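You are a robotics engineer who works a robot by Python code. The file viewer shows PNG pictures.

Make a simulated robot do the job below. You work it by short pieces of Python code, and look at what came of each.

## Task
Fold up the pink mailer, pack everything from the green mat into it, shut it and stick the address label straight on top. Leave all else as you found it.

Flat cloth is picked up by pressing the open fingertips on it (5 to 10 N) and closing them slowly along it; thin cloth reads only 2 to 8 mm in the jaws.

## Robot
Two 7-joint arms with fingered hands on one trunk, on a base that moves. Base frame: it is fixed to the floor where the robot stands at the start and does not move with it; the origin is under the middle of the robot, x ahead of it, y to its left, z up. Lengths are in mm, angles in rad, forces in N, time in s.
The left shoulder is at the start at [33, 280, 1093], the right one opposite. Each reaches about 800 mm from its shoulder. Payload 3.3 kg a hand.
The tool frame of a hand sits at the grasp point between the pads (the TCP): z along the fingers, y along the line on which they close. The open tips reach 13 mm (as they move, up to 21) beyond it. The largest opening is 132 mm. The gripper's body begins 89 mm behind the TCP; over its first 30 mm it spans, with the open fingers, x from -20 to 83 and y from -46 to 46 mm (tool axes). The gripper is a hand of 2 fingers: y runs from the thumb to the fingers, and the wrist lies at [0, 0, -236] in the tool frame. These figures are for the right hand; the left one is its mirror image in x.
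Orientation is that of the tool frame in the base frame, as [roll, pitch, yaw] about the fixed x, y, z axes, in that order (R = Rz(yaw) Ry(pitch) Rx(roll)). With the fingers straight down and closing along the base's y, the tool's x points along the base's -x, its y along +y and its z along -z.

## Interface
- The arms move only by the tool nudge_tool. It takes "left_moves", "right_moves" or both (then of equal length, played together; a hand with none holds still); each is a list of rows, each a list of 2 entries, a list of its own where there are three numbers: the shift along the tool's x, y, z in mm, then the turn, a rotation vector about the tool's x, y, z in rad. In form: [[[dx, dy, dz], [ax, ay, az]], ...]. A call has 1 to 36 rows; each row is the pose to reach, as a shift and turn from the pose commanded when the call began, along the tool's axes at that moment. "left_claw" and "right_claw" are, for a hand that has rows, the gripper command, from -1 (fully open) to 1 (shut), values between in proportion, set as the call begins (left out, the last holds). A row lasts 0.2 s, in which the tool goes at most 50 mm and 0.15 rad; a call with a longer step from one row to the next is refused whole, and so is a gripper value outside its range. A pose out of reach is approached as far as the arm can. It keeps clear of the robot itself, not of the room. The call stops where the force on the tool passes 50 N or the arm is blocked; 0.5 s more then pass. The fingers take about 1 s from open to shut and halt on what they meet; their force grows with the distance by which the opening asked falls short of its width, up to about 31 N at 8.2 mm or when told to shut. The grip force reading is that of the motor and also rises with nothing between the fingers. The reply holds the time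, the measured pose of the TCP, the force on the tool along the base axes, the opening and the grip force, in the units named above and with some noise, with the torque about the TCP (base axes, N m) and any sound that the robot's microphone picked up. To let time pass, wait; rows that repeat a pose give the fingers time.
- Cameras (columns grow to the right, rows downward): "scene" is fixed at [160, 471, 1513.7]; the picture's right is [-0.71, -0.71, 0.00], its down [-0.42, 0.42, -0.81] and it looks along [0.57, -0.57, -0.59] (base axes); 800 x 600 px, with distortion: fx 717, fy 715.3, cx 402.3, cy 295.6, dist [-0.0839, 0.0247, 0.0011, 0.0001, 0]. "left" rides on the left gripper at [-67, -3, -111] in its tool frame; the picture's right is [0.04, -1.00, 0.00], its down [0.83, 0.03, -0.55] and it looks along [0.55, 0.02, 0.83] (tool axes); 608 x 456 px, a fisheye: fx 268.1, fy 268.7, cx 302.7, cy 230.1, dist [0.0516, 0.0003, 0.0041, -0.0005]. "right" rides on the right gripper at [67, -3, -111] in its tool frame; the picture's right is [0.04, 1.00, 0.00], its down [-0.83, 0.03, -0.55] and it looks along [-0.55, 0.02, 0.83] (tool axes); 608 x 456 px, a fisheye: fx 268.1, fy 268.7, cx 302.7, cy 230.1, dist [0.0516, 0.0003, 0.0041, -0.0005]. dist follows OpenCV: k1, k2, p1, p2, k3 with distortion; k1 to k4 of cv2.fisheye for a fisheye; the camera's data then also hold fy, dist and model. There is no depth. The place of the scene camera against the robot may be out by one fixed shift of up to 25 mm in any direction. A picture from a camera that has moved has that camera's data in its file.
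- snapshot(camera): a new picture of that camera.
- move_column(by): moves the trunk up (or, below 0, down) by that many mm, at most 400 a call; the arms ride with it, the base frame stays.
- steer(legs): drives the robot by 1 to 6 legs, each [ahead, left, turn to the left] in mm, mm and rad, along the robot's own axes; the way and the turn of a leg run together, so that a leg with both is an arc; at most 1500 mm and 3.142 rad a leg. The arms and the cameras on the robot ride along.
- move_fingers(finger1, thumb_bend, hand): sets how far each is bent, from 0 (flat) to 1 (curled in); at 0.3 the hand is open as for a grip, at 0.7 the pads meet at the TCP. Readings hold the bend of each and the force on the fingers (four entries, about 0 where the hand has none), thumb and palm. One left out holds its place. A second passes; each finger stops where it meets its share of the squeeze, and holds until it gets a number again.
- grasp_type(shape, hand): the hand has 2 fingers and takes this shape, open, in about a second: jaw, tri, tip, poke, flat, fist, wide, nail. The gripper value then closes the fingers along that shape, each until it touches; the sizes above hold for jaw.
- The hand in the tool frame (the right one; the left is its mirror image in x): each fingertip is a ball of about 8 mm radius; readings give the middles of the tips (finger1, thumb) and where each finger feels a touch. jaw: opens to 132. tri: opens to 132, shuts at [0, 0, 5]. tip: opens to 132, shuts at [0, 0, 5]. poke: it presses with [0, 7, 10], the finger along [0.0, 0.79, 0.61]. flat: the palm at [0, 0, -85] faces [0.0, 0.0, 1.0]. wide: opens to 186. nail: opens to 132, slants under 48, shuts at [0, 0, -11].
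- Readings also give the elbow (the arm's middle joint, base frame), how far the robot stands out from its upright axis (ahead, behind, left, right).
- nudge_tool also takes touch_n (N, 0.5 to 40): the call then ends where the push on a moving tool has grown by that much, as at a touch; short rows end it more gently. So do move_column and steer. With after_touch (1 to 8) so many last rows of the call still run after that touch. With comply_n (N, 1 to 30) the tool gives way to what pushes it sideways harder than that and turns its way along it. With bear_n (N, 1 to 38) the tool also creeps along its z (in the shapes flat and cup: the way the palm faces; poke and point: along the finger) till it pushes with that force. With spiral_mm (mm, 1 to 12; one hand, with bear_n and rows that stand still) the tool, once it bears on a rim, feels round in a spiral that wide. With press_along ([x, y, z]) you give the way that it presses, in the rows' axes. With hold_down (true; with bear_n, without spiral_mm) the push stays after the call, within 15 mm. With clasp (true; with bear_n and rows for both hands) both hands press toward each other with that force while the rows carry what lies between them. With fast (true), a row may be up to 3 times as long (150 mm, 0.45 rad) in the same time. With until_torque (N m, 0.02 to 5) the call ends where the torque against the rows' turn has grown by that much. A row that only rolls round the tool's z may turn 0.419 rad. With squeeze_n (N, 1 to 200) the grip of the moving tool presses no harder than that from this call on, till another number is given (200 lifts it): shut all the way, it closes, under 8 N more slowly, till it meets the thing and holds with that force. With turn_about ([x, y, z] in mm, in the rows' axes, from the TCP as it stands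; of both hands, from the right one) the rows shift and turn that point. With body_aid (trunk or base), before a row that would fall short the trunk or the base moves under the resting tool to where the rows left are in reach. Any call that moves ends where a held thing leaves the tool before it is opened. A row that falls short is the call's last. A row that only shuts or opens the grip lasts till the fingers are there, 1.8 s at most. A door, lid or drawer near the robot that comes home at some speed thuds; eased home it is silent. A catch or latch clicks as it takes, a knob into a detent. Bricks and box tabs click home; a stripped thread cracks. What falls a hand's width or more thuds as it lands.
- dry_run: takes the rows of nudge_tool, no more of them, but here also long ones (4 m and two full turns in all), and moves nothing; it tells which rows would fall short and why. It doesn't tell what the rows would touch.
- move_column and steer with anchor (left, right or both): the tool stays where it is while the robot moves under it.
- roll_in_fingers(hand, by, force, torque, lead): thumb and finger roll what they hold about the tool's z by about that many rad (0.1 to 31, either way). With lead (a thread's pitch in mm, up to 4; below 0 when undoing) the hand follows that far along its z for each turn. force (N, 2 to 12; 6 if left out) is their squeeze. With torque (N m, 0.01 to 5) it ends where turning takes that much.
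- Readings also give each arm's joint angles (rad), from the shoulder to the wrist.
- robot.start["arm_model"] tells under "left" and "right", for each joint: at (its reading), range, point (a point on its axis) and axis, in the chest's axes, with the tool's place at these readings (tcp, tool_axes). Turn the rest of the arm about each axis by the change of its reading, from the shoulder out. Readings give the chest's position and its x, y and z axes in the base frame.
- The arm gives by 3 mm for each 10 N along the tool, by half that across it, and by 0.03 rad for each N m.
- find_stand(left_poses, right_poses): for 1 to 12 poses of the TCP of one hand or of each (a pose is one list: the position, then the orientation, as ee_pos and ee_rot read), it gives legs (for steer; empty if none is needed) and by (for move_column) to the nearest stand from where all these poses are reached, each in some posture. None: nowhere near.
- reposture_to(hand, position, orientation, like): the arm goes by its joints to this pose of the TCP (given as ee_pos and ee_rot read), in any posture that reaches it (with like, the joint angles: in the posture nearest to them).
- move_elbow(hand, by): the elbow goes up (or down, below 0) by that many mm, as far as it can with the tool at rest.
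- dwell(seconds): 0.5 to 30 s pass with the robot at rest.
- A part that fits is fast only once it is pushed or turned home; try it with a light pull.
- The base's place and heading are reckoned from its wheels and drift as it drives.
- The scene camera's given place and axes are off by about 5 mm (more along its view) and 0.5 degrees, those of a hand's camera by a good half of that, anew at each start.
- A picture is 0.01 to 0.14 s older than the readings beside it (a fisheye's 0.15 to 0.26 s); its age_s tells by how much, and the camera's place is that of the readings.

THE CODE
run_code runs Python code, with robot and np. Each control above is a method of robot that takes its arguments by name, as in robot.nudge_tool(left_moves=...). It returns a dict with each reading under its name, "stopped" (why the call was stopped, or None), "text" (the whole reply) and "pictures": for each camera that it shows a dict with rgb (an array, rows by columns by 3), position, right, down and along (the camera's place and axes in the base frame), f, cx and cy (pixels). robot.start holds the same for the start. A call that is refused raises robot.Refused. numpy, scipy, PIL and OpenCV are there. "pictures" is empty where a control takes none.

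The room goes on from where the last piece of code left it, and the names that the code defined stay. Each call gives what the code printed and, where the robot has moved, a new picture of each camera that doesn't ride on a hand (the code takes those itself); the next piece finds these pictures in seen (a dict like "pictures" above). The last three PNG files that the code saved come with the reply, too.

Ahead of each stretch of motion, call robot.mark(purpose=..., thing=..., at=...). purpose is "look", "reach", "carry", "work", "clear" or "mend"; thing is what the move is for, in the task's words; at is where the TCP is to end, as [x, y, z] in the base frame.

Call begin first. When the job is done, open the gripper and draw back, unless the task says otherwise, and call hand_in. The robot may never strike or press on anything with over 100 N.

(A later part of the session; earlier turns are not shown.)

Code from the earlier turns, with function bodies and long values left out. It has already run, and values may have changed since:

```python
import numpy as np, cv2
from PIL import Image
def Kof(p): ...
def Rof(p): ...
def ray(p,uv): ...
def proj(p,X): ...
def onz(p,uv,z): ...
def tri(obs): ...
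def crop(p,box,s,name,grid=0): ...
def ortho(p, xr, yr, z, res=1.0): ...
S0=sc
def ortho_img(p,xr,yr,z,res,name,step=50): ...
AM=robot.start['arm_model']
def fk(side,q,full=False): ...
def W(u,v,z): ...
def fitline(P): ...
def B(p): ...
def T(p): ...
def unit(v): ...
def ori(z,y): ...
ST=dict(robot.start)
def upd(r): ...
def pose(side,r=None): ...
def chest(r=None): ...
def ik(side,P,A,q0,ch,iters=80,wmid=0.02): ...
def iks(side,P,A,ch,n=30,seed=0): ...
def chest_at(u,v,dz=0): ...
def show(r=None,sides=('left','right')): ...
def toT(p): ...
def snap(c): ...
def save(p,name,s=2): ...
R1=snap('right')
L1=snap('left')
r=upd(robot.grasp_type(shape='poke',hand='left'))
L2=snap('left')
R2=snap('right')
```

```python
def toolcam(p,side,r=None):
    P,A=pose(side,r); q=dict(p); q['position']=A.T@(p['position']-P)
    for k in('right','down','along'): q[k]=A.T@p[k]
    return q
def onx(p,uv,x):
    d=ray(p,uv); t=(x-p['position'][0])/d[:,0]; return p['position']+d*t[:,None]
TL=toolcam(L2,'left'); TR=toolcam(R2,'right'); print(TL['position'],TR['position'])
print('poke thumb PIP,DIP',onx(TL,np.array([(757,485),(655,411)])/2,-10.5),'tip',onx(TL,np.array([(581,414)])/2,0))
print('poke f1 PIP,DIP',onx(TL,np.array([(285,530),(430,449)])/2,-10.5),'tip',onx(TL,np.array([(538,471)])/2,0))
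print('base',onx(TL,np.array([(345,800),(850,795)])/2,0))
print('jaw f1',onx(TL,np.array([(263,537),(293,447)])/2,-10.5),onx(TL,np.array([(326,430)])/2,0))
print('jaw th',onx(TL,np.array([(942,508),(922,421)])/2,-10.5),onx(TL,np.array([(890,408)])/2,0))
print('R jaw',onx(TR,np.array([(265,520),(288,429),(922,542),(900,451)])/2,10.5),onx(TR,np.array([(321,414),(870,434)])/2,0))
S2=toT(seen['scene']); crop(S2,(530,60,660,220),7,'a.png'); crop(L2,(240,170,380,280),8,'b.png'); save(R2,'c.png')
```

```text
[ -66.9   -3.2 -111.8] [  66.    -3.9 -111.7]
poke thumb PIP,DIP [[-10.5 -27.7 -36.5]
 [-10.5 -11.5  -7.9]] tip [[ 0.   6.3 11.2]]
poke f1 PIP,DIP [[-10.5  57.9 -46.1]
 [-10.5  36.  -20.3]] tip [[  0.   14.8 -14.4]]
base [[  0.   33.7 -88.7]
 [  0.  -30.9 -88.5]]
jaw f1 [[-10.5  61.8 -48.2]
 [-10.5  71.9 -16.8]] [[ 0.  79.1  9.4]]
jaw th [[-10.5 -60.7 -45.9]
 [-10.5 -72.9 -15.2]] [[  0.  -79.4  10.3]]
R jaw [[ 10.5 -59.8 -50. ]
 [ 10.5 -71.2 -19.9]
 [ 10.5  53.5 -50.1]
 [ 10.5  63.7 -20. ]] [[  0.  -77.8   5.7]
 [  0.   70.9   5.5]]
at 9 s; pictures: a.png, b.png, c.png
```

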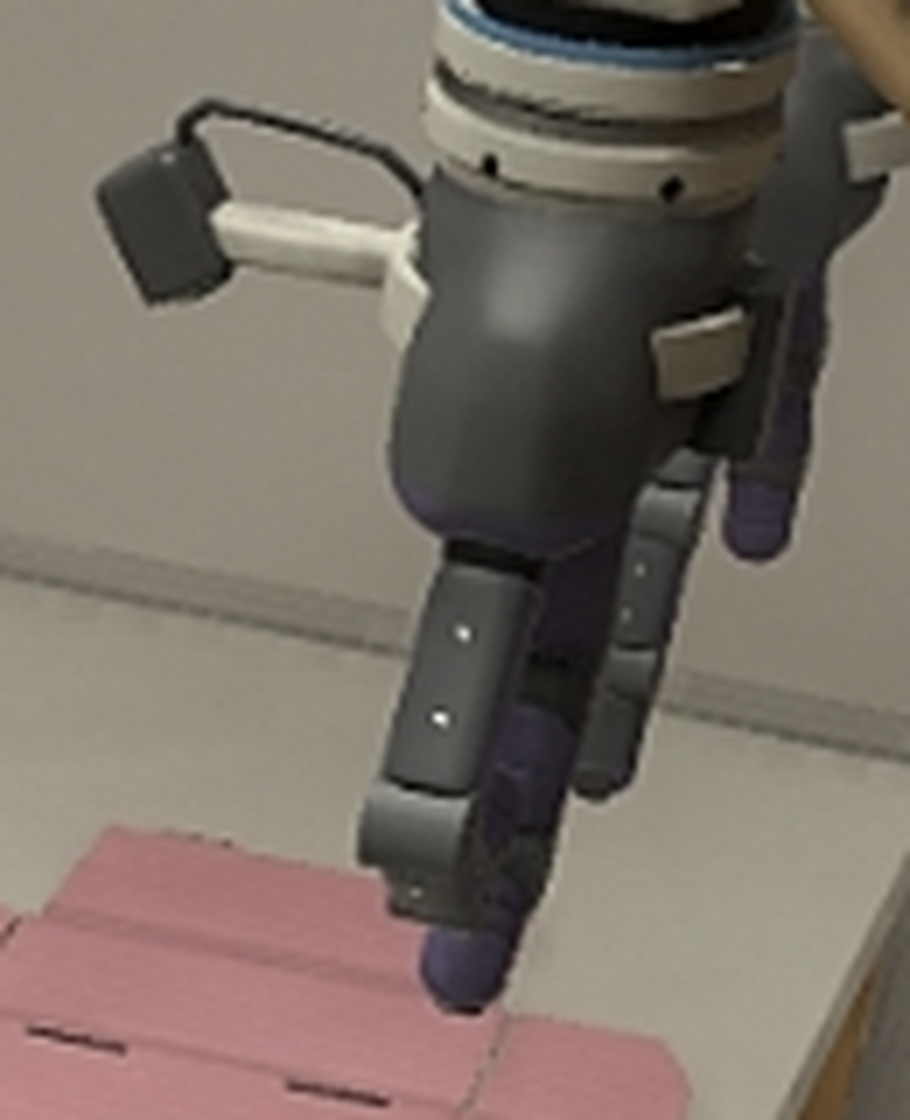

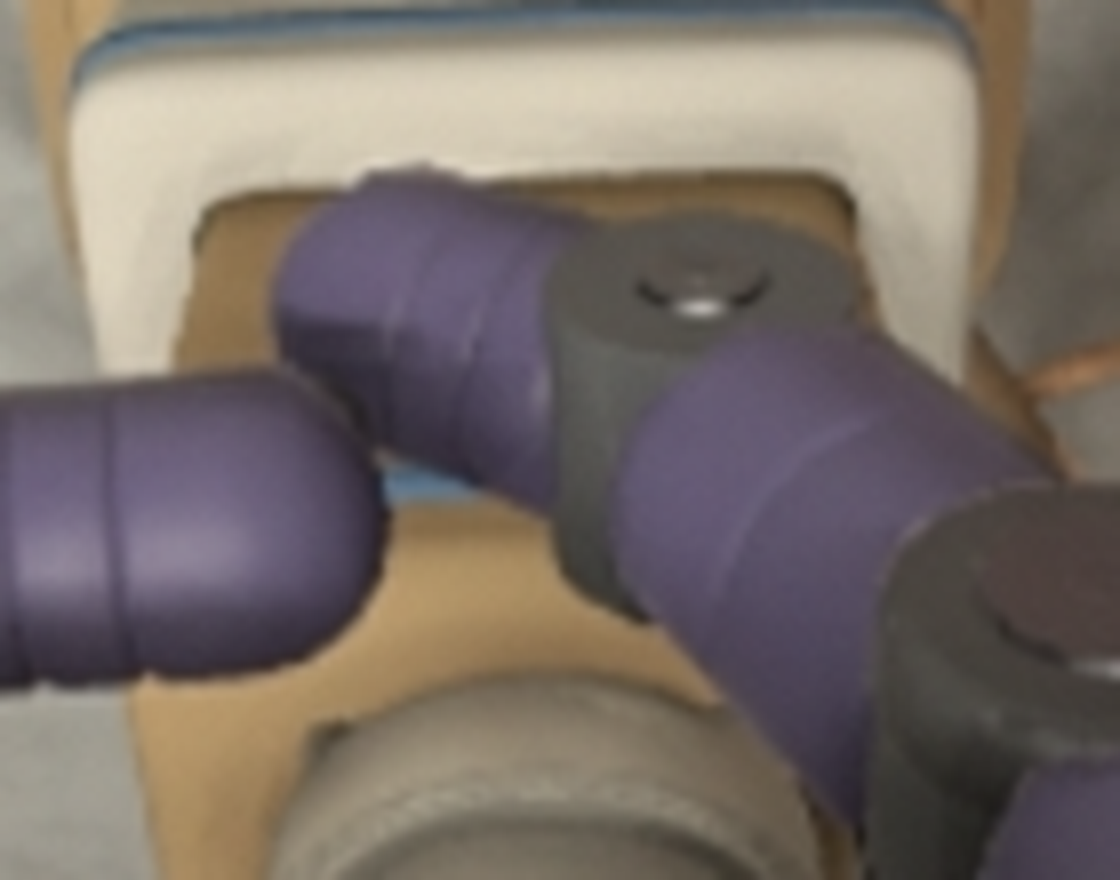

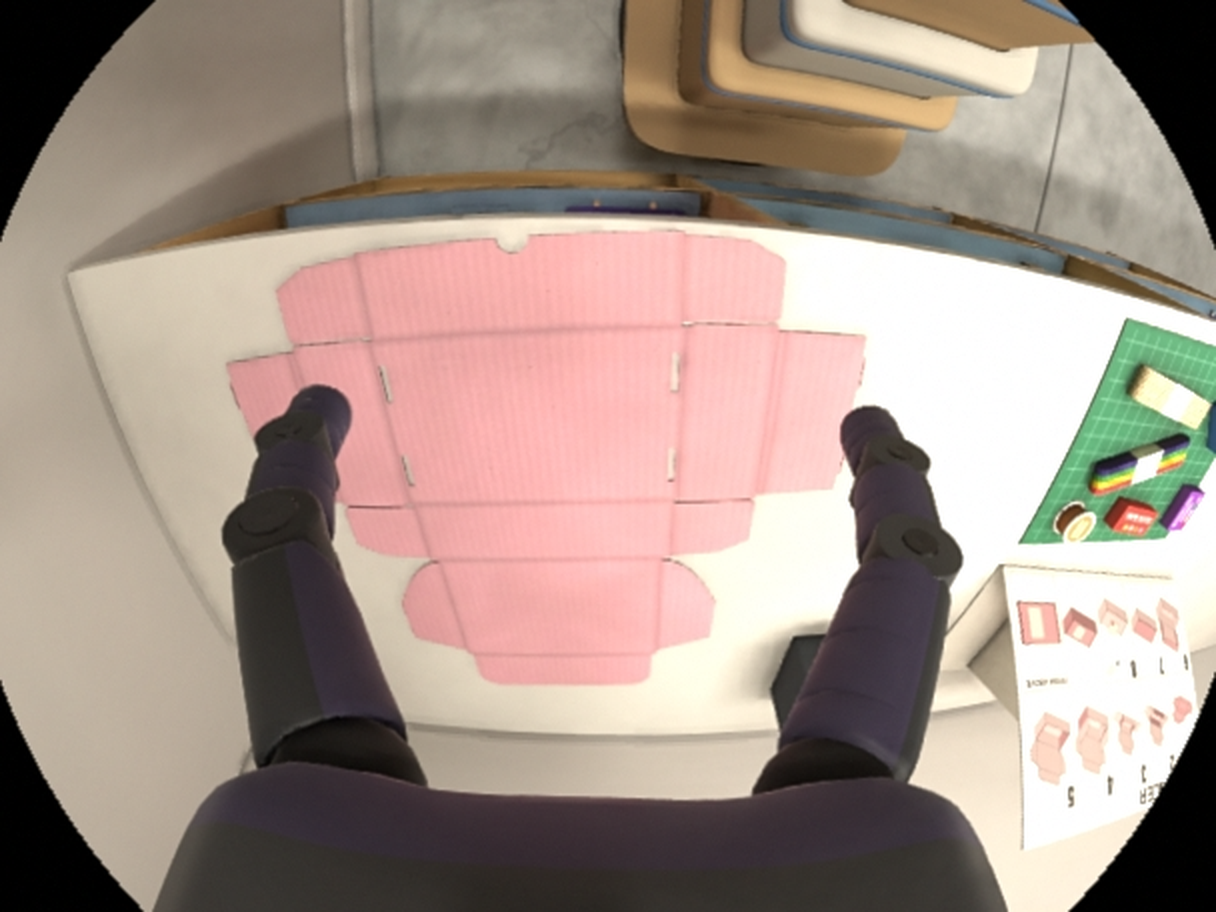

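```python
from scipy.spatial.transform import Slerp
def rod(a,t):
    K=np.array([[0,-a[2],a[1]],[a[2],0,-a[0]],[-a[1],a[0],0]]); return np.eye(3)+np.sin(t)*K+(1-np.cos(t))*K@K
MM={s:dict(p=np.array(AM[s]['point']),a=np.array([unit(a) for a in AM[s]['axis']]),at=np.array(AM[s]['at']),tcp=np.array(AM[s]['tcp']),ax=np.array(AM[s]['tool_axes']).T,rg=np.array(AM[s]['range'])) for s in('left','right')}
def fk(side,q,full=False):
    m=MM[side]; Rr=np.eye(3); t=np.zeros(3); pts=np.zeros((7,3)); axs=np.zeros((7,3))
    for i in range(7):
        p=m['p'][i]; pts[i]=Rr@p+t; axs[i]=Rr@m['a'][i]
        Ri=rod(m['a'][i],q[i]-m['at'][i]); t=t+Rr@(p-Ri@p); Rr=Rr@Ri
    P=Rr@m['tcp']+t; A=Rr@m['ax']
    return (P,A,pts,axs) if full else (P,A)
def rv(M): return cv2.Rodrigues(np.ascontiguousarray(M))[0].ravel()
def RV(v): return cv2.Rodrigues(np.array(v,float))[0]
def rows_of(base,path):
    P0,A0=base
    return [[[float(x) for x in A0.T@(np.array(P,float)-P0)],[float(x) for x in rv(A0.T@A)]] for P,A in path]
def dense(start,wps,step=40,rstep=0.13,n=None,ease=True,smooth=0):
    "poses along the waypoints, one per row"
    W_=[start]+[(np.array(P,float),A) for P,A in wps]
    d=[max(np.linalg.norm(b[0]-a[0])/step,np.linalg.norm(rv(a[1].T@b[1]))/rstep,1e-6) for a,b in zip(W_[:-1],W_[1:])]
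    s=np.r_[0,np.cumsum(d)]; S=s[-1]
    if n is None: n=int(np.ceil(S+(1.0 if ease and S>1.5 else 0)-1e-9))
    n=max(n,1); w=np.ones(n)
    if ease and n>2: w[0]=w[-1]=0.5
    ts=np.cumsum(w)/w.sum()*S
    def at(t):
        t=min(max(t,0),S); i=min(np.searchsorted(s,t,'right')-1,len(d)-1); f=(t-s[i])/d[i]; a,b=W_[i],W_[i+1]
        return a[0]+f*(b[0]-a[0]),a[1]@RV(f*rv(a[1].T@b[1]))
    out=[at(t) for t in ts]
    for _ in range(smooth):
        Ps=[start[0]]+[o[0] for o in out]
        out=[((Ps[i]+2*Ps[i+1]+Ps[i+2])/4,out[i][1]) for i in range(len(out)-1)]+[out[-1]]
    return out
def dry(side,wps):
    r=robot.dry_run(**{side+'_moves':rows_of(pose(side),wps)}); return r['text']
def attip(tip,A,loc): return (np.array(tip,float)-A@np.array(loc,float),A)
PK=np.array([0,1.5,5.3])
ZT=795.
mid=(np.array([440,-500,950.]),ori((0.1,-0.2,-1),(0.7,0.7,0)))
for zz,yy in [((0.2,-0.4,-1),(1,0,0)),((0.2,-0.4,-1),(1,-0.5,0)),((0.0,-0.6,-1),(1,0,0)),((0.2,-0.4,-1),(0,1,0))]:
    A=ori(zz,yy); w=[mid,attip((415,-545,780),A,PK),attip((440,-545,840),A,PK),attip((510,-545,850),A,PK)]
    print(zz,yy,dry('left',w))
    for p in w[1:]:
        o=iks('left',p[0],p[1],chest(),n=16); print('    ',len(o),*([round(o[0][0],2),np.round(o[0][1],2).tolist(),o[0][2][3]] if o else []))
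```

```text
(0.2, -0.4, -1) (1, 0, 0) every row is in reach
left fingertips at the last pose, as now bent (base frame): [[646.0, -356.0, 886.0], [648.0, -370.0, 852.0]]
     2 0.02 [1.24, -0.27, -2.14, 1.56, -0.73, -0.59, -2.98] [ 448.4 -270.2 1157.8]
     2 0.09 [1.53, -0.31, -2.14, 1.69, -0.73, -0.43, -2.76] [ 463.7 -280.9 1233.6]
     3 0.08 [1.66, -0.32, -2.28, 1.52, -0.53, -0.18, -2.83] [ 465.4 -280.9 1265.7]
(0.2, -0.4, -1) (1, -0.5, 0) left hand would fall short: row 2, 3, 4 (row 2: the arm would meet the robot's body; short by 134.0 mm and 0.925 rad; another posture of the arm reaches the last pose; with body_aid the robot looks for a place from which the rows are in reach)
left fingertips at the last pose, as now bent (base frame): [[646.0, -360.0, 887.0], [648.0, -370.0, 852.0]]
     0
     0
     1 0.18 [0.86, -0.13, -1.15, 1.35, -1.29, -0.87, 2.16] [ 417.6 -231.8 1083.8]
(0.0, -0.6, -1) (1, 0, 0) every row is in reach
left fingertips at the last pose, as now bent (base frame): [[650.0, -350.0, 882.0], [648.0, -370.0, 852.0]]
     1 0.04 [1.44, -0.28, -2.48, 1.58, -0.16, -0.28, -2.96] [ 464.4 -265.4 1201.6]
     3 0.04 [1.56, -0.17, -2.29, 1.69, -0.33, -0.22, -2.96] [ 478.6 -238.5 1238.8]
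     3 0.04 [1.63, -0.19, -2.38, 1.47, -0.22, 0.04, -2.97] [ 478.3 -243.5 1257.3]
(0.2, -0.4, -1) (0, 1, 0) every row is in reach
left fingertips at the last pose, as now bent (base frame): [[636.0, -351.0, 881.0], [648.0, -369.0, 851.0]]
     3 0.32 [0.8, -0.08, -1.58, 1.51, -0.97, -0.9, -2.03] [ 399.6 -220.6 1060.3]
     3 0.27 [1.04, -0.13, -1.59, 1.6, -1.2, -0.75, -1.69] [ 440.  -234.  1116.6]
     3 0.28 [1.03, -0.11, -1.39, 1.38, -1.18, -0.68, -2.0] [ 442.3 -228.3 1118.1]
at 9 s; pictures: scene
```

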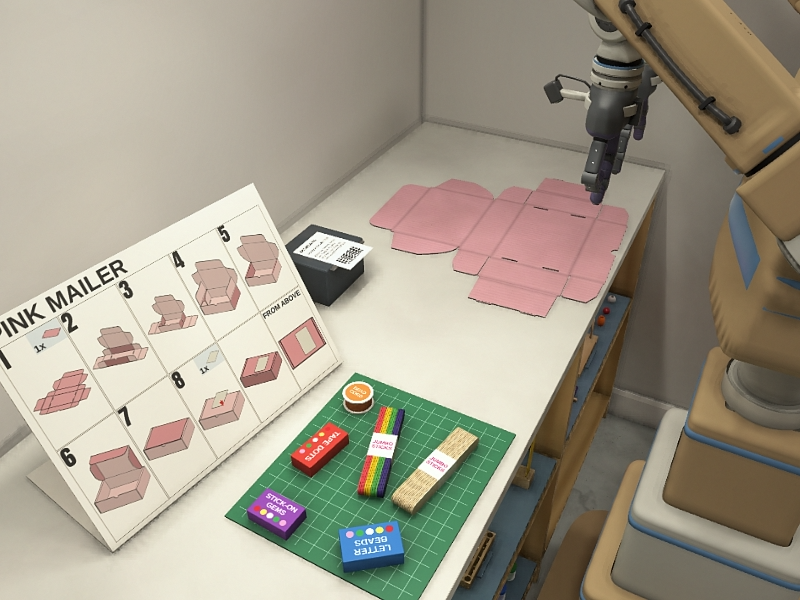

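```python
CMD={s:pose(s) for s in('left','right')}
def mark(purpose,thing,at): robot.mark(purpose=purpose,thing=thing,at=[float(x) for x in B(at)])
def go(left=None,right=None,step=40,rstep=0.13,n=None,ease=True,smooth=0,raw=False,check=True,quiet=False,**kw):
    wps={s:w for s,w in(('left',left),('right',right)) if w}
    if raw: paths=wps
    else:
        paths={s:dense(CMD[s],w,step,rstep,n,ease,smooth) for s,w in wps.items()}
        N=max(len(p) for p in paths.values())
        paths={s:dense(CMD[s],w,step,rstep,N,ease,smooth) for s,w in wps.items()}
    args={s+'_moves':rows_of(CMD[s],p) for s,p in paths.items()}
    if check:
        t=robot.dry_run(**args)['text']
        if 'every row is in reach' not in t:
            print('DRY:',t); raise RuntimeError('not in reach')
    r=upd(robot.nudge_tool(**args,**kw))
    for s,p in paths.items():
        P,A=pose(s)
        if r['stopped'] or 'bear_n' in kw or 'comply_n' in kw or np.linalg.norm(P-p[-1][0])>6:
            F=T(r[s+'_ft_force']); z=A[:,2]; Fz=(F@z)*z
            if np.linalg.norm(F)<1.5: F=F*0; Fz=Fz*0
            CMD[s]=(P-0.3*Fz-0.15*(F-Fz),A)
        else: CMD[s]=(np.array(p[-1][0],float),p[-1][1])
    extra=[l for l in r['text'].split('\n') if not l.startswith(('left_','right_','time','trunk','robot x','stands','chest'))]
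    if extra: print('NOTE',extra)
    if not quiet: show(sides=list(paths))
    return r
def Rz(d): return RV((0,0,np.radians(d)))
def Rx(d): return RV((np.radians(d),0,0))
def Ry(d): return RV((0,np.radians(d),0))
def fwd(deg): return ori((np.sin(np.radians(deg)),0,-np.cos(np.radians(deg))),(0,1,0))
JM=np.array([0,0,5.1])
A=Rz(3.2)@fwd(15); c=np.array([604,-781.5,0])+Rz(3.2)@np.array([0,-28,0])
p1=attip(c+[0,0,797.5+8+14],A,JM)
mark('reach','pink mailer',p1[0]-[0,0,14])
go(right=[(p1[0]+[-25,12,70],A),p1],smooth=1)
R3=snap('right'); L3=snap('left'); save(R3,'a.png'); crop(L3,(100,160,480,420),3,'b.png'); print(ST['left_fingertips'])
```

```text
NOTE ["right joints allow a turn about the tool's z of: [2.443, -3.84]"]
t 11.7 stopped: None {}
right P [ 603.8 -811.2  826.4] z [0.26, 0.02, -0.97] y [-0.06, 1.0, 0.0] F [-0.6 -0.5  0. ] w 131.7 gf 0.1 ff [0.0, 0.0, 0.0, 0.0, 0.0, 0.0]
    q [1.543, 0.82, -2.155, 1.639, -0.761, -0.243, 0.712] elbow [ 405.4 -927.9 1241.1] tips [[0.3, 74.0, 5.2], [0.2, -73.5, 4.9]]
[[-0.3, 10.9, -33.1], [0.1, 0.5, 5.7]]
at 12 s; pictures: scene, a.png, b.png
```

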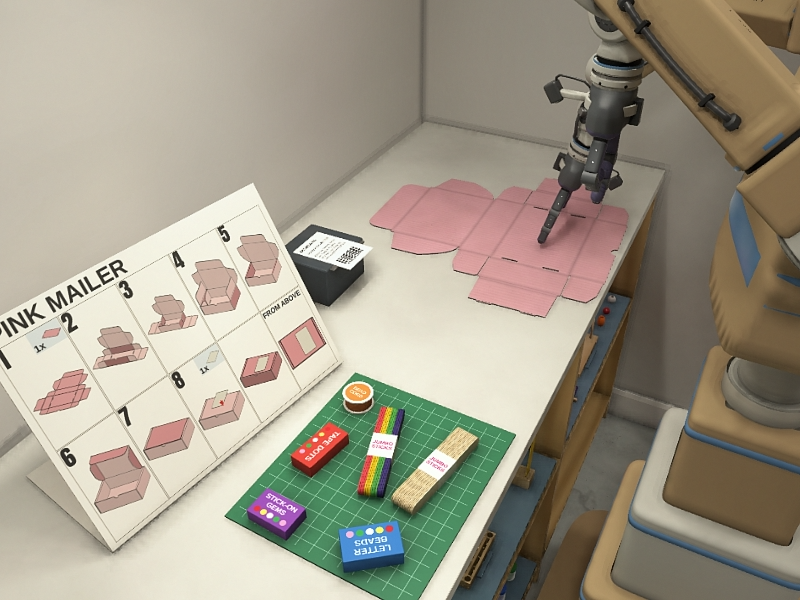

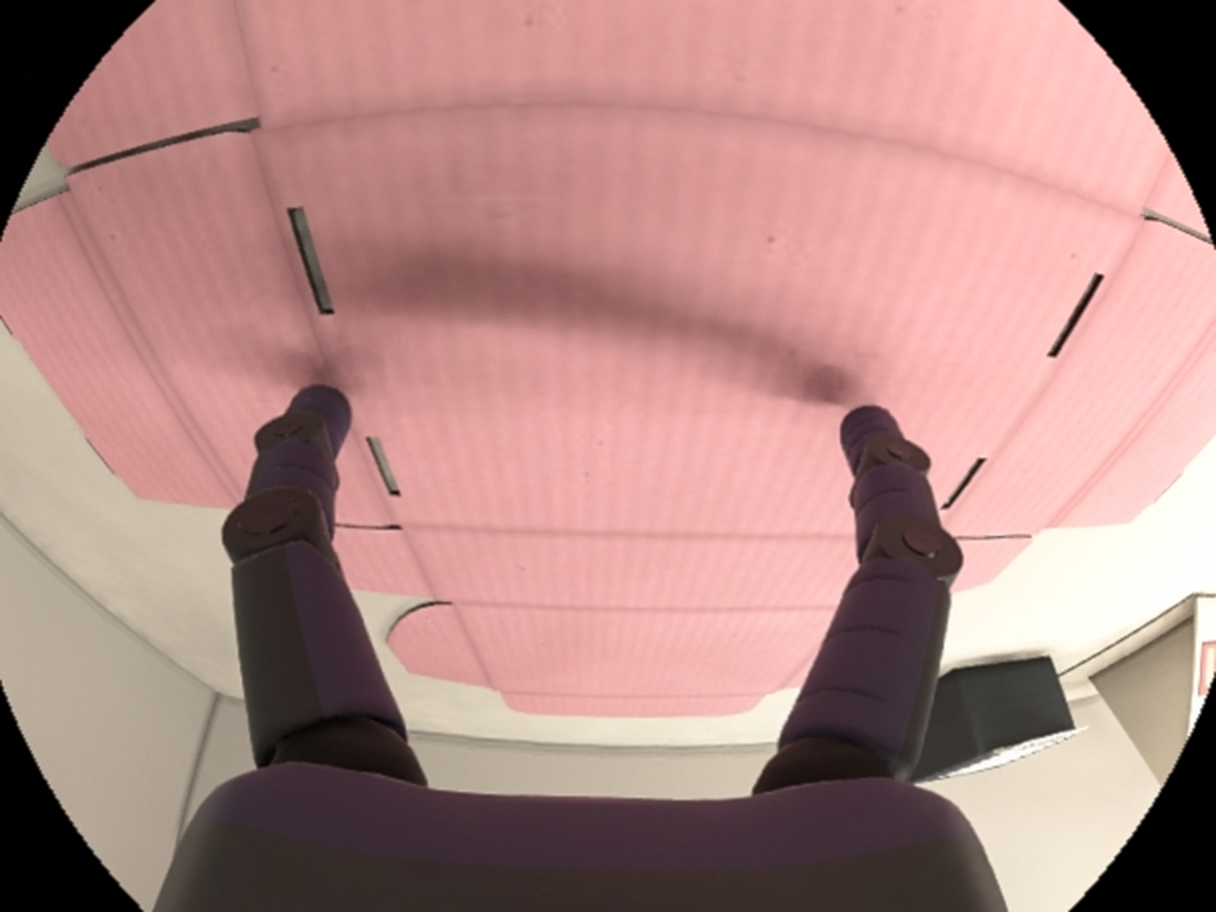

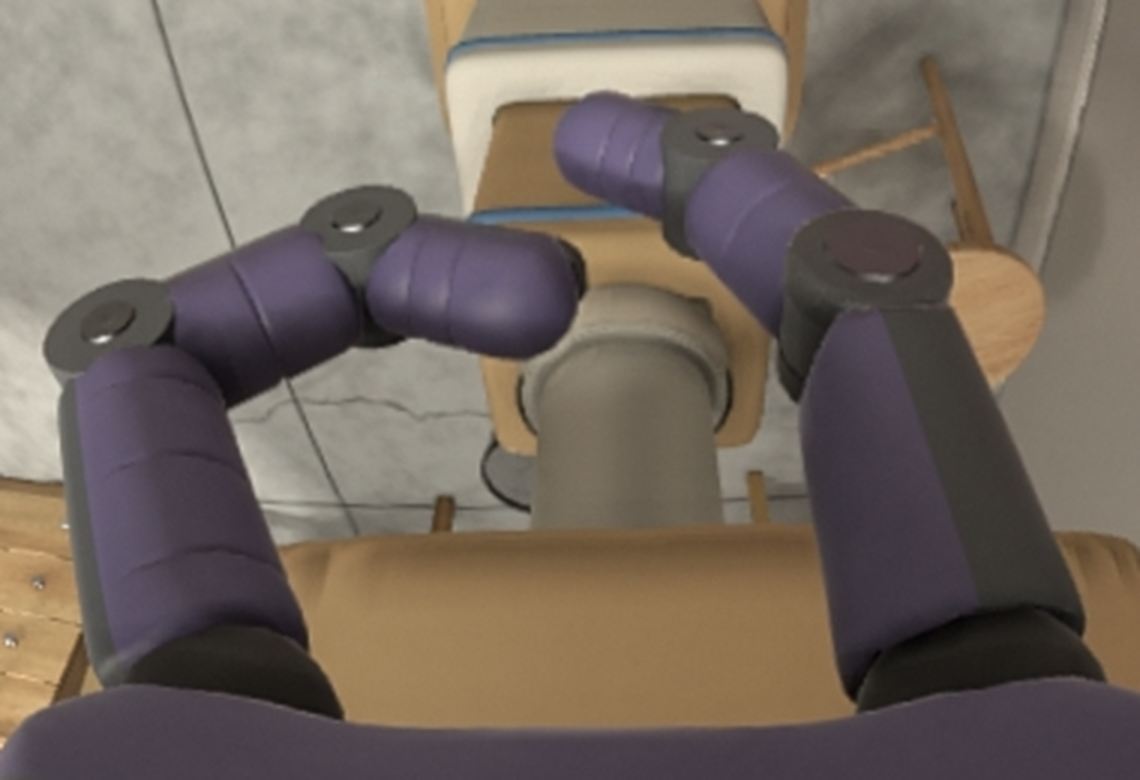

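```python
P,A=CMD['right']
r=go(right=[(P+[0,4,-22],A)],step=5,ease=False,touch_n=7)
print(r['text'])
P,A=pose('right'); print('tip z',(P+A@np.array([0,74,5.2]))[2]-8,(P+A@np.array([0,-73.5,4.9]))[2]-8)
```

```text
NOTE ["right joints allow a turn about the tool's z of: [2.443, -3.84]", "stopped in row 5 (right hand): the force on the tool changed by as much as was asked; the commanded pose now lies on the row's line, as far along as the tool got"]
t 13.1 stopped: stopped in row 5 (right hand): the force on the tool changed by as much as was asked; the commanded pose now lies on the row's line, as far along as the tool got {}
right P [ 604.9 -806.1  815.1] z [0.26, 0.02, -0.97] y [-0.06, 1.0, 0.0] F [-0.1 -0.4  1.9] w 131.8 gf 0.0 ff [0.5, 0.0, 0.0, 0.0, 0.6, 0.0]
    q [1.508, 0.799, -2.15, 1.607, -0.742, -0.248, 0.703] elbow [ 407.1 -920.  1232.4] tips [[0.3, 74.0, 5.2], [0.5, -75.2, 4.8]]
time: 13.1
left_ee_pos: [568.7, -298.5, 1086.4]
left_ee_rot: [3.141, -0.002, -2.85]
left_ft_force: [-0.6, 0.7, -0.4]
left_torque: [0.04, -0.02, -0.02]
left_grip_width: 0.0
left_grip_force: 0.0
left_shape: poke
left_bend: [0.81, 0.34]
left_finger forces: [0.1, 0.0, 0.0, 0.1, 0.0, 0.0]
left_fingertips: [[-0.3, 10.9, -33.1], [0.1, 0.5, 5.7]]
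left_joint angles: [2.187, -0.159, -1.693, 1.717, -1.25, 0.555, -1.213]
left_elbow: [482.6, -104.9, 1425.4]
right_ee_pos: [816.2, -591.2, 815.1]
right_ee_rot: [3.139, 0.26, -2.787]
right_ft_force: [0.0, -0.4, 1.9]
right_torque: [0.01, -0.02, -0.01]
right_grip_width: 131.8
right_grip_force: 0.0
right_shape: jaw
right_bend: [0.3, 0.3]
right_finger forces: [0.5, 0.0, 0.0, 0.0, 0.6, 0.0]
right_fingertips: [[0.3, 74.0, 5.2], [0.5, -75.2, 4.8]]
right_touch: [[1.8, 73.6, 11.6], [2.4, -75.2, 12.1]]
right_joint angles: [1.508, 0.799, -2.15, 1.607, -0.742, -0.248, 0.703]
right_elbow: [661.0, -758.5, 1232.4]
right joints allow a turn about the tool's z of: [2.443, -3.84]
trunk travel left (down, up): [-547.0, 214.0]
robot x, y, heading: [299.0, -376.5, 0.294]
stands out: [453.0, 301.0, 337.0, 550.0]
chest position: [303.7, -375.7, 1264.7]
chest axes: [[0.9578, 0.2871, -0.0146], [-0.2871, 0.9579, 0.0018], [0.0145, 0.0024, 0.9999]]
stopped in row 5 (right hand): the force on the tool changed by as much as was asked; the commanded pose now lies on the row's line, as far along as the tool got
tip z 802.2601968643978 802.1805499166962
at 13 s; pictures: scene
```

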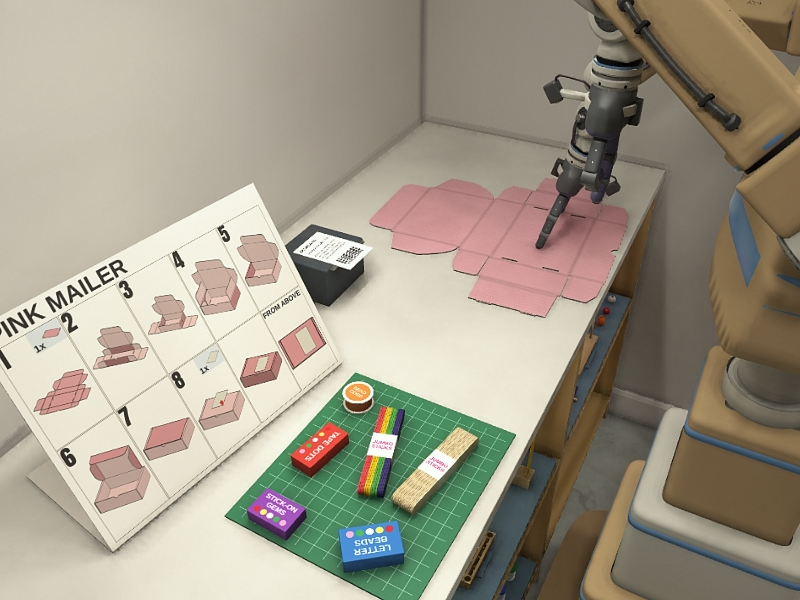

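```python
R4=snap('right'); ST4=dict(ST)
ZB=802.8
ortho_img(R4,(500,720),(-920,-640),ZB,0.25,'a.png',20)
ortho_img(R1,(500,720),(-920,-640),ZB,0.25,'b.png',20)
ortho_img(L1,(500,720),(-920,-640),ZB,0.25,'c.png',20)
```

```text
at 13 s; pictures: a.png, b.png, c.png
```

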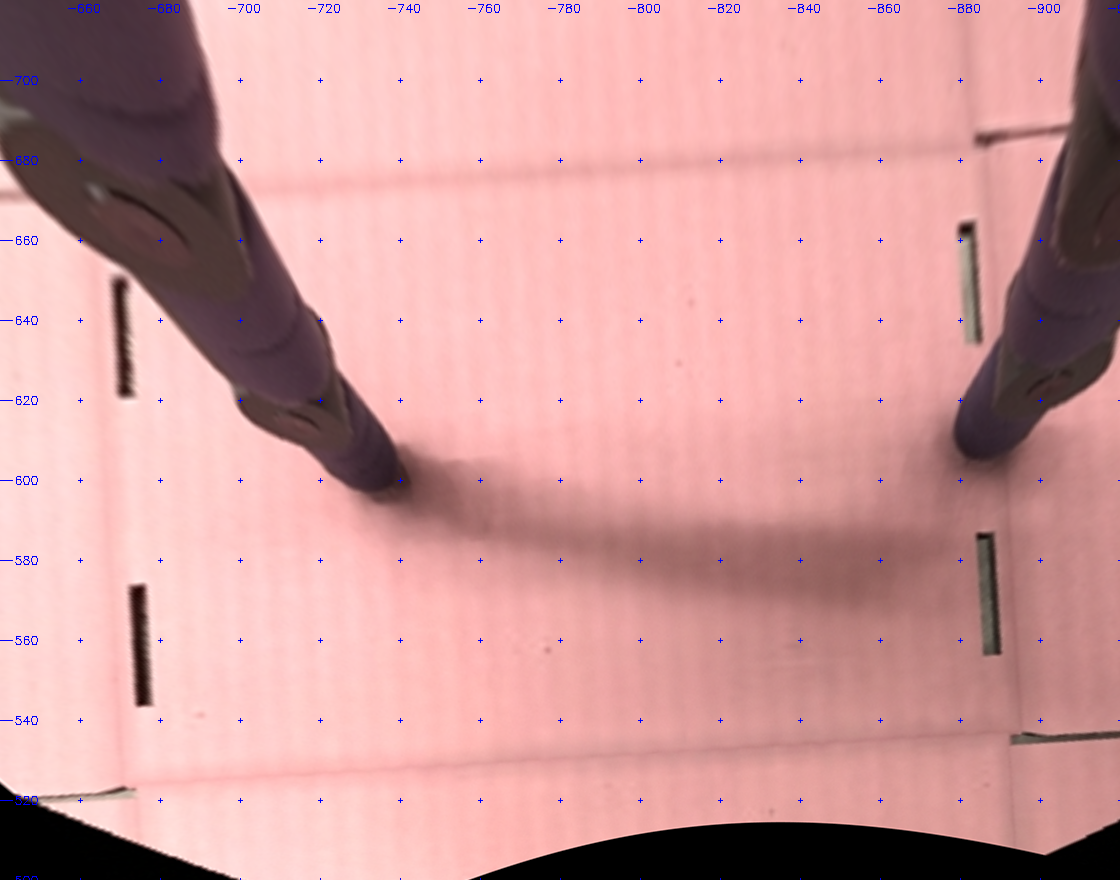

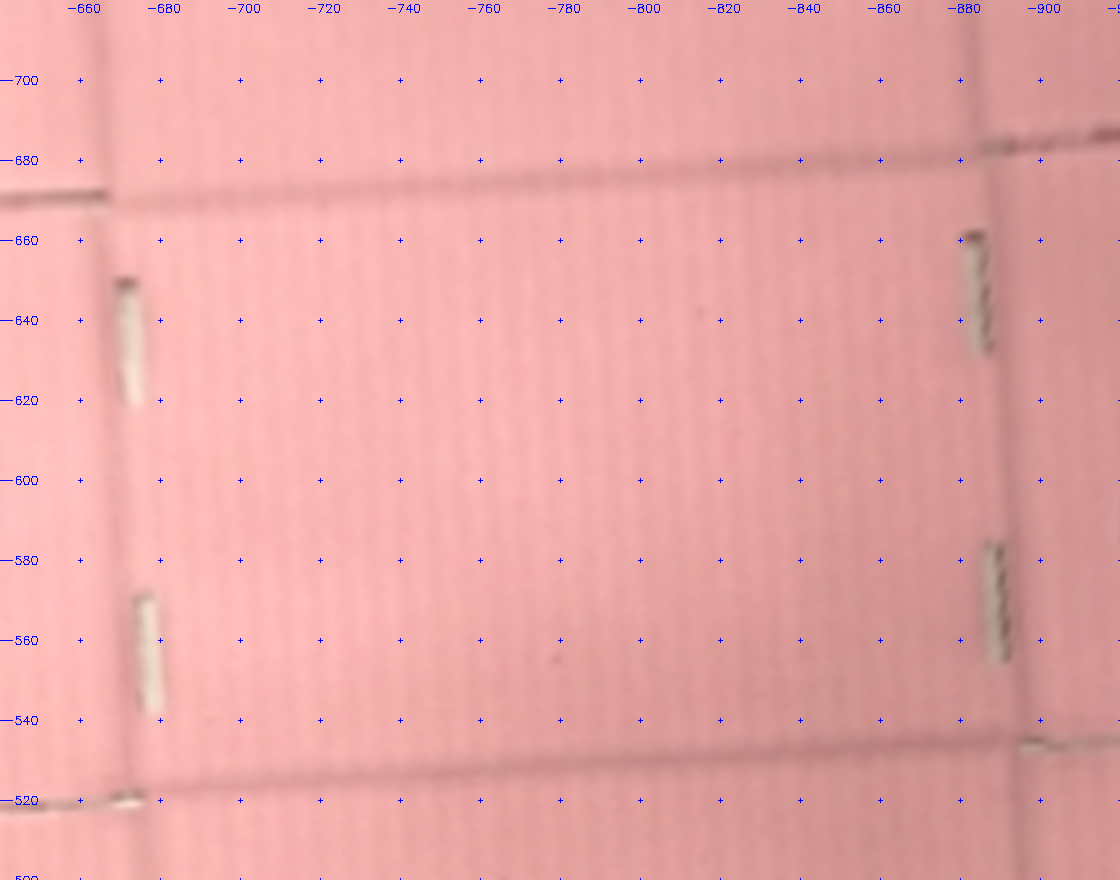

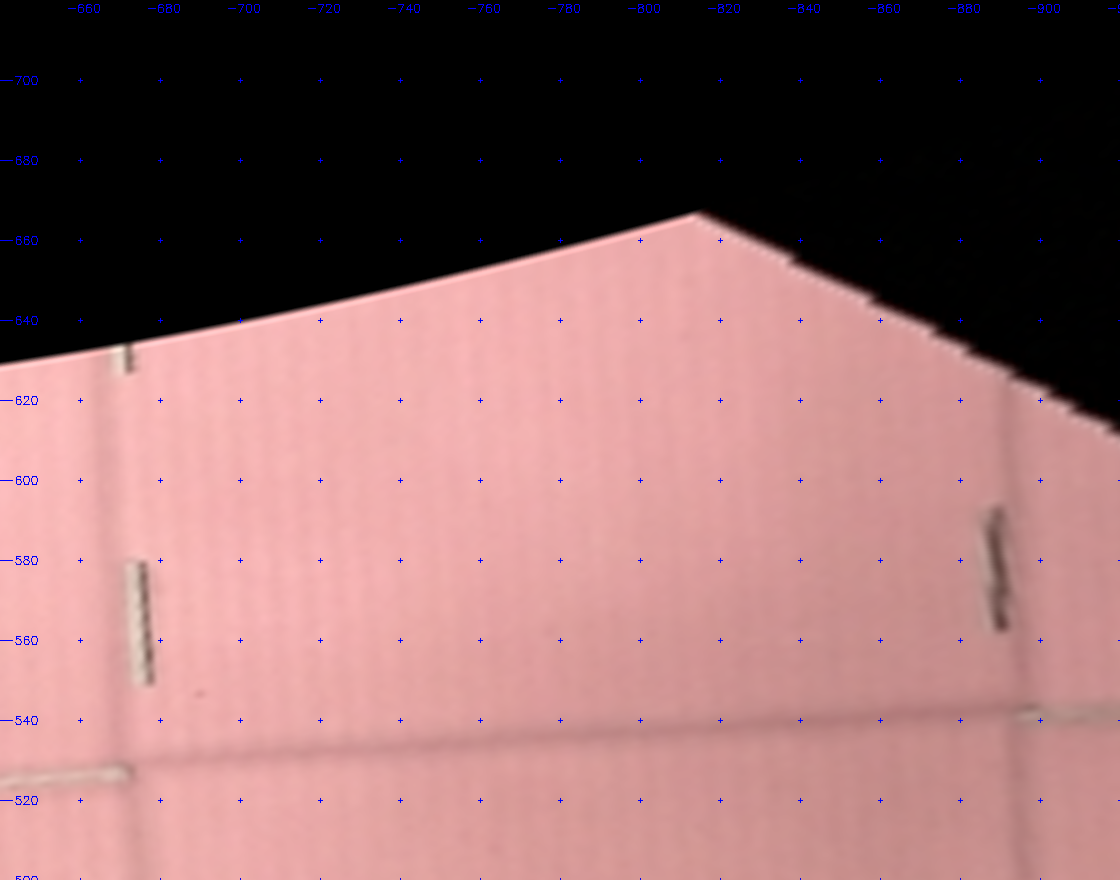

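```python
from scipy.optimize import least_squares
def o2px(p,cr,x1=720,y1=-640,res=0.25,z=ZB): return proj(p,[(x1-cr[1]*res,y1-cr[0]*res,z)])[0]
fR4=dict(LBf=(119,277),LBn=(127,397),LFf=(137,585),LFn=(144,706),RBf=(966,222),RBn=(974,344),RFf=(985,533),RFn=(992,655),FL=(134,793),FR=(1011,740),BR=(976,139),s1=(548,650),s2=(201,715))
fR1=dict(LBf=(126,278),LBn=(135,403),LFf=(146,594),LFn=(154,714),RBf=(974,231),RBn=(983,356),RFf=(994,540),RFn=(1001,663),FL=(143,802),FR=(1019,748),BR=(982,149),s1=(557,659))
fL1=dict(LBn=(124,374),LFf=(136,561),LFn=(144,685),RFf=(993,507),RFn=(999,631),FL=(131,773),FR=(1017,716),s2=(200,693))
CAL={'left':np.zeros(6),'right':np.zeros(6),'scene':np.zeros(6)}
def fix(p,d):
    q=dict(p); Rm=Rof(p); q['position']=p['position']+Rm.T@d[:3]; Rn=RV(d[3:]).T@Rm
    q['right'],q['down'],q['along']=Rn; return q
OBS=[]
for cam,p,f in(('right',R4,fR4),('right',R1,fR1),('left',L1,fL1)):
    for k,cr in f.items(): OBS.append((cam,p,k,o2px(p,cr)))
OBS+= [('right',R1,'mat1',np.array([1124,319])/2-.5),('left',L1,'mat1',np.array([356,234])/2-.5),('right',R1,'mat2',np.array([1017,544])/2-.5),('right',R1,'tc',np.array([69,273])/2-.5)]
S0T=toT(S0)
for k,(c,rw) in dict(LBf=(319,816),LBn=(334,863),LFf=(362,937),LFn=(380,983),RBf=(649,694),RBn=(665,742),RFf=(694,814),RFn=(712,860)).items():
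    OBS.append(('scene',S0T,k,proj(S0,[(1300-rw*.6,-250-c*.6,795)])[0]))
OBS+=[('scene',S0T,'mat1',np.array([210+1225/4-.5,350+338/4-.5])),('scene',S0T,'mat2',np.array([210+583/4-.5,350+90/4-.5])),('scene',S0T,'tc',np.array([340+1624/5-.5,150+98/5-.5]))]
def nomcam(side,p):
    sg=1 if side=='right' else -1; q=dict(p); q['position']=np.array([67.*sg,-3,-111]); 
    tc=toolcam(p,side,ST4)
    for k in('right','down','along'): q[k]=tc[k]
    q['position']=tc['position']; return q
NR=nomcam('right',R4); NL=nomcam('left',snap('left')); print(NR['position'],NL['position'])
TIP=[('right',NR,(0.2,-74.3,4.9),np.array([321,414])/2-.5),('right',NR,(0.2,74,5.2),np.array([870,434])/2-.5),('left',NL,(0,74.2,5.4),np.array([326,430])/2-.5),('left',NL,(0,-74.8,4.8),np.array([890,408])/2-.5),('left',NL,(0,0.5,5.5),np.array([301.8,207.2])),('left',NL,(0,10.9,-33.1),np.array([273.5,258.8]))]
names=sorted({o[2] for o in OBS}); zof={n:(801.0 if n=='tc' else 803 if n.startswith('mat') else ZB) for n in names}
x0=np.r_[np.zeros(18),np.concatenate([onz(*[(o[1],o[3]) for o in OBS if o[2]==n][0],zof[n])[0,:2] for n in names])]
def res(x):
    d={'left':x[:6],'right':x[6:12],'scene':x[12:18]}; X={n:np.r_[x[18+2*i:20+2*i],zof[n]] for i,n in enumerate(names)}
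    r=[(proj(fix(p,d[c]),X[k])[0]-uv)/0.5 for c,p,k,uv in OBS]+[(proj(fix(p,d[c]),Xt)[0]-uv)/1.5 for c,p,Xt,uv in TIP]
    r+=[d['left']/[3,3,3,.006,.006,.006],d['right']/[3,3,3,.006,.006,.006],d['scene']/[15,15,15,.012,.012,.012]]
    return np.concatenate(r)
s=least_squares(res,x0); x=s.x; print(s.cost,np.round(res(x)[:2*len(OBS)+12],1))
for i,c in enumerate(('left','right','scene')): CAL[c]=x[6*i:6*i+6]; print(c,np.round(CAL[c],4).tolist())
FE={n:x[18+2*i:20+2*i] for i,n in enumerate(names)}; print(FE)
def snap(c): return fix(toT(robot.snapshot(camera=c)['pictures'][c]),CAL[c])
R1c=fix(R1,CAL['right'])
ctr=np.mean([FE[k] for k in('LBf','LBn','LFf','LFn','RBf','RBn','RFf','RFn')],0); dv=np.mean([FE['L'+k]-FE['R'+k] for k in('Bf','Bn','Ff','Fn')],0); yaw=np.degrees(np.arctan2(-dv[0],dv[1])); print(ctr,yaw,np.linalg.norm(dv))
def boxcam(p,c,yaw):
    q=dict(p); Rb=Rz(yaw); q['position']=Rb.T@(p['position']-np.r_[c[:2],0])
    for k in('right','down','along'): q[k]=Rb.T@p[k]
    return q
ortho_img(boxcam(R1c,ctr,yaw),(-170,370),(-270,300),ZB,0.4,'a.png',20)
```

```text
[  66.9   -2.8 -111.9] [ -66.9   -3.1 -111.8]
17.96808853839765 [-0.6  0.  -0.2 -0.1 -0.2  0.  -0.2  0.1 -0.  -0.5 -0.  -0.6 -0.1  0.  -0.1 -0.   0.3  0.1 -0.1 -0.2  0.1 -0.4 -0.  -0.1  0.1  0.2  0.4 -1.5  0.5
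 -0.5  0.4  0.3  0.5  0.   0.2  0.2  0.6  1.   0.3 -0.   0.4  0.4  0.2  0.3  0.2  0.5 -0.2  0.5  0.1  0.5  0.  -0.7 -0.1  0.6 -0.  -0.  -0.5  0.
 -0.4 -0.3  0.8  0.1 -0.3 -0.2  0.3  0.3  0.4  0.1  0.1  0.2 -0.9  0.  -1.1  0.2 -0.9  0.8  0.5 -0.1  0.1 -0.3  0.6 -0.2 -0.4 -0.5  0.1 -1.1  0.1
 -0.7  0.6 -0.4 -0.2 -0.3  0.1  0.8 -0.6  2.  -0.5  0.2  0.1  0.5  0.8 -0.6  0.5  0.8 -0.4 -0.1 -0.7 -0. ]
left [0.1517, 1.4041, 3.9557, -0.0055, 0.0009, -0.0024]
right [1.3859, -0.0131, 0.978, -0.0056, 0.0078, -0.0027]
scene [16.3355, -14.2441, -7.371, -0.0021, -0.016, -0.0001]
{'BR': array([ 686.6, -880.7]), 'FL': array([ 521.7, -671.6]), 'FR': array([ 536.5, -890.1]), 'LBf': array([ 651.6, -666.3]), 'LBn': array([ 621.2, -668.7]), 'LFf': array([ 573.9, -671.8]), 'LFn': array([ 543.6, -674. ]), 'RBf': array([ 665.7, -878.4]), 'RBn': array([ 635. , -880.5]), 'RFf': array([ 588. , -883.5]), 'RFn': array([ 557.6, -885.4]), 'mat1': array([ 468.8, -267.3]), 'mat2': array([ 726.4, -271.5]), 's1': array([ 558.2, -774.9]), 's2': array([ 541.4, -688.2]), 'tc': array([  460.5, -1184.3])}
[ 604.6 -776.1] 3.7907278060716796 212.19818081745075
at 13 s; pictures: a.png
```

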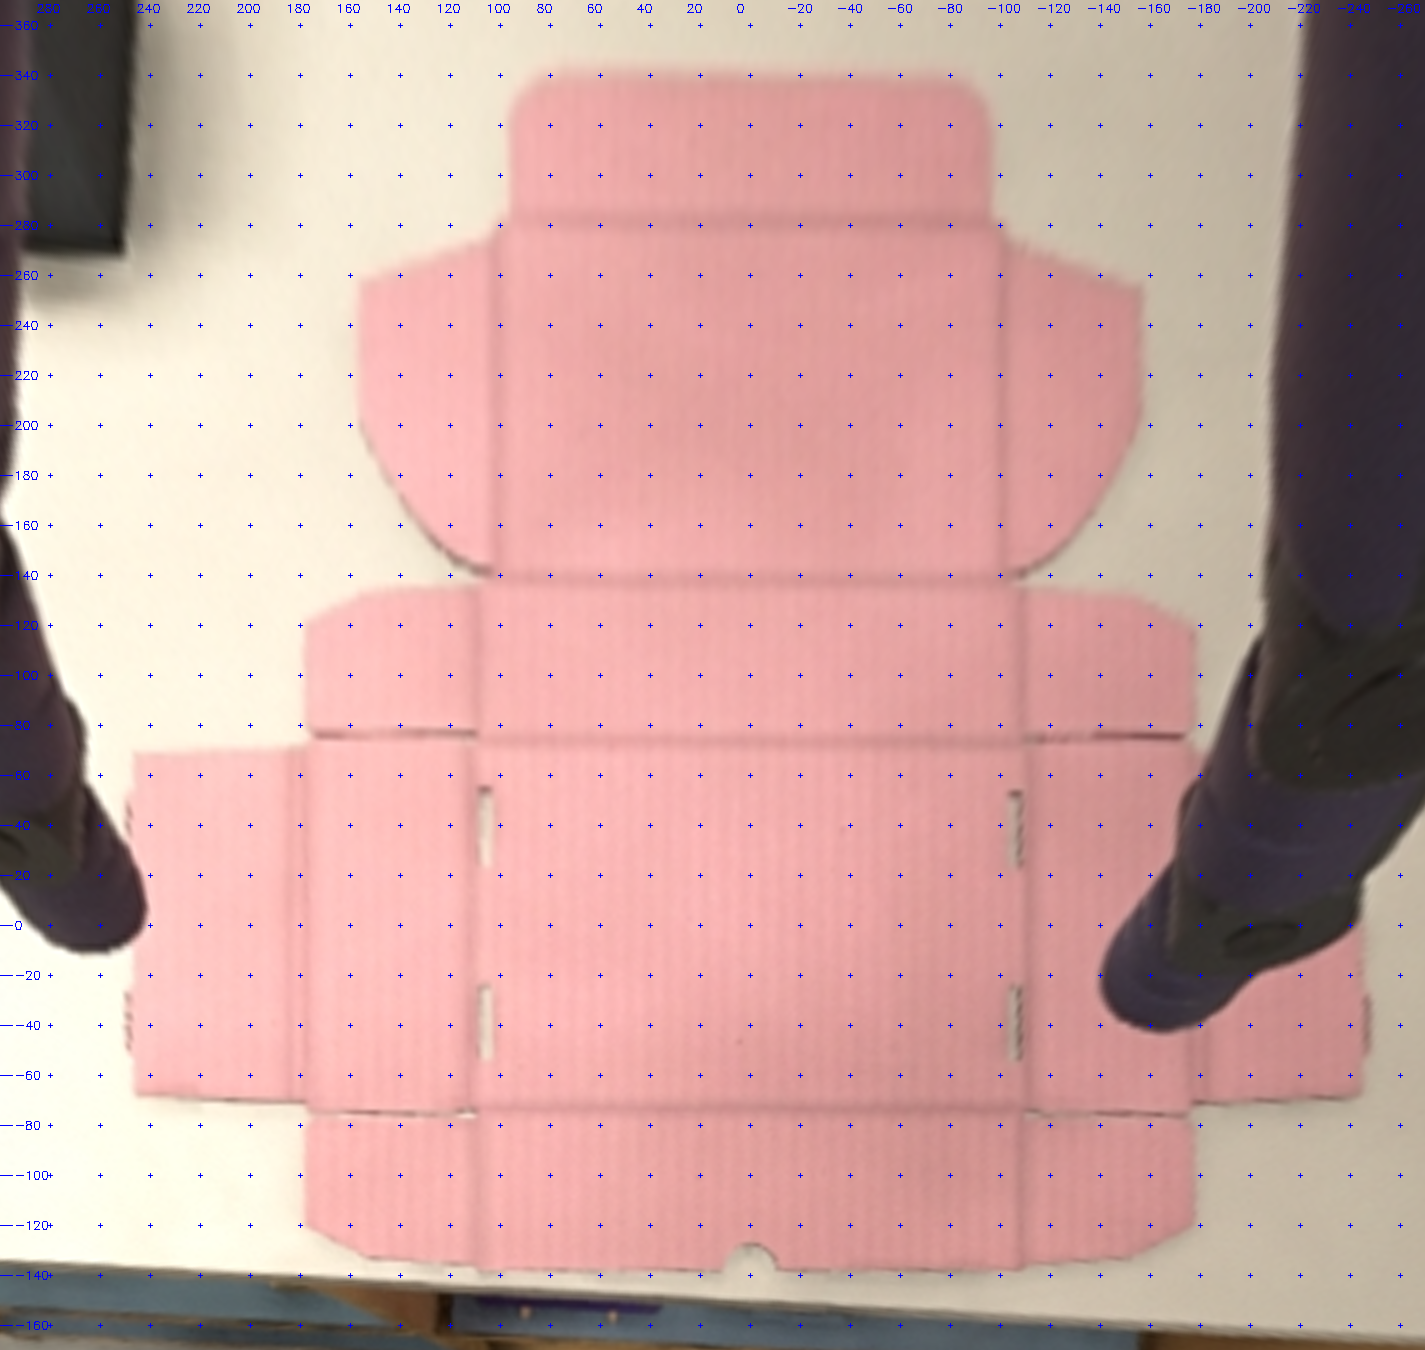

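```python
BOX=dict(c=np.array([ctr[0],ctr[1],ZB]),yaw=yaw)
def bp(p): return BOX['c']+Rz(BOX['yaw'])@np.array(p,float)
def bA(A): return Rz(BOX['yaw'])@A
def tob(p): return Rz(BOX['yaw']).T@(np.array(p,float)-BOX['c'])
def down(side): return [float(x) for x in CMD[side][1].T@np.array([0,0,-1.])]
P,A=CMD['right']; rel=tob(P); relA=Rz(BOX['yaw']).T@A
BOX=dict(c=np.array([564,-620,ZB]),yaw=0.5)
tgt=(bp(rel)-[0,0,1.5],bA(relA)); p0=(P-[0,0,1.5],A)
path=[p0]*2+dense(p0,[tgt],step=16)
mark('work','pink mailer',tgt[0])
r=go(right=path,raw=True,bear_n=8,press_along=down('right'))
R5=snap('right'); save(R5,'a.png'); L5=snap('left'); ortho_img(boxcam(L5,BOX['c'],BOX['yaw']),(-170,100),(-270,300),ZB,0.4,'b.png',20)
```

```text
NOTE ["right joints allow a turn about the tool's z of: [1.92, -4.538]"]
t 16.4 stopped: None {}
right P [ 563.9 -652.3  813.8] z [0.26, -0.0, -0.97] y [0.0, 1.0, -0.0] F [-0.  -4.1  8.1] w 131.9 gf 0.0 ff [4.2, 0.0, 0.0, 0.0, 4.0, 0.0]
    q [1.408, 0.436, -2.002, 1.763, -1.021, -0.503, 1.264] elbow [ 458.7 -827.1 1207.5] tips [[0.3, 74.0, 5.2], [-0.2, -75.1, 5.4]]
at 17 s; pictures: scene, a.png, b.png
```

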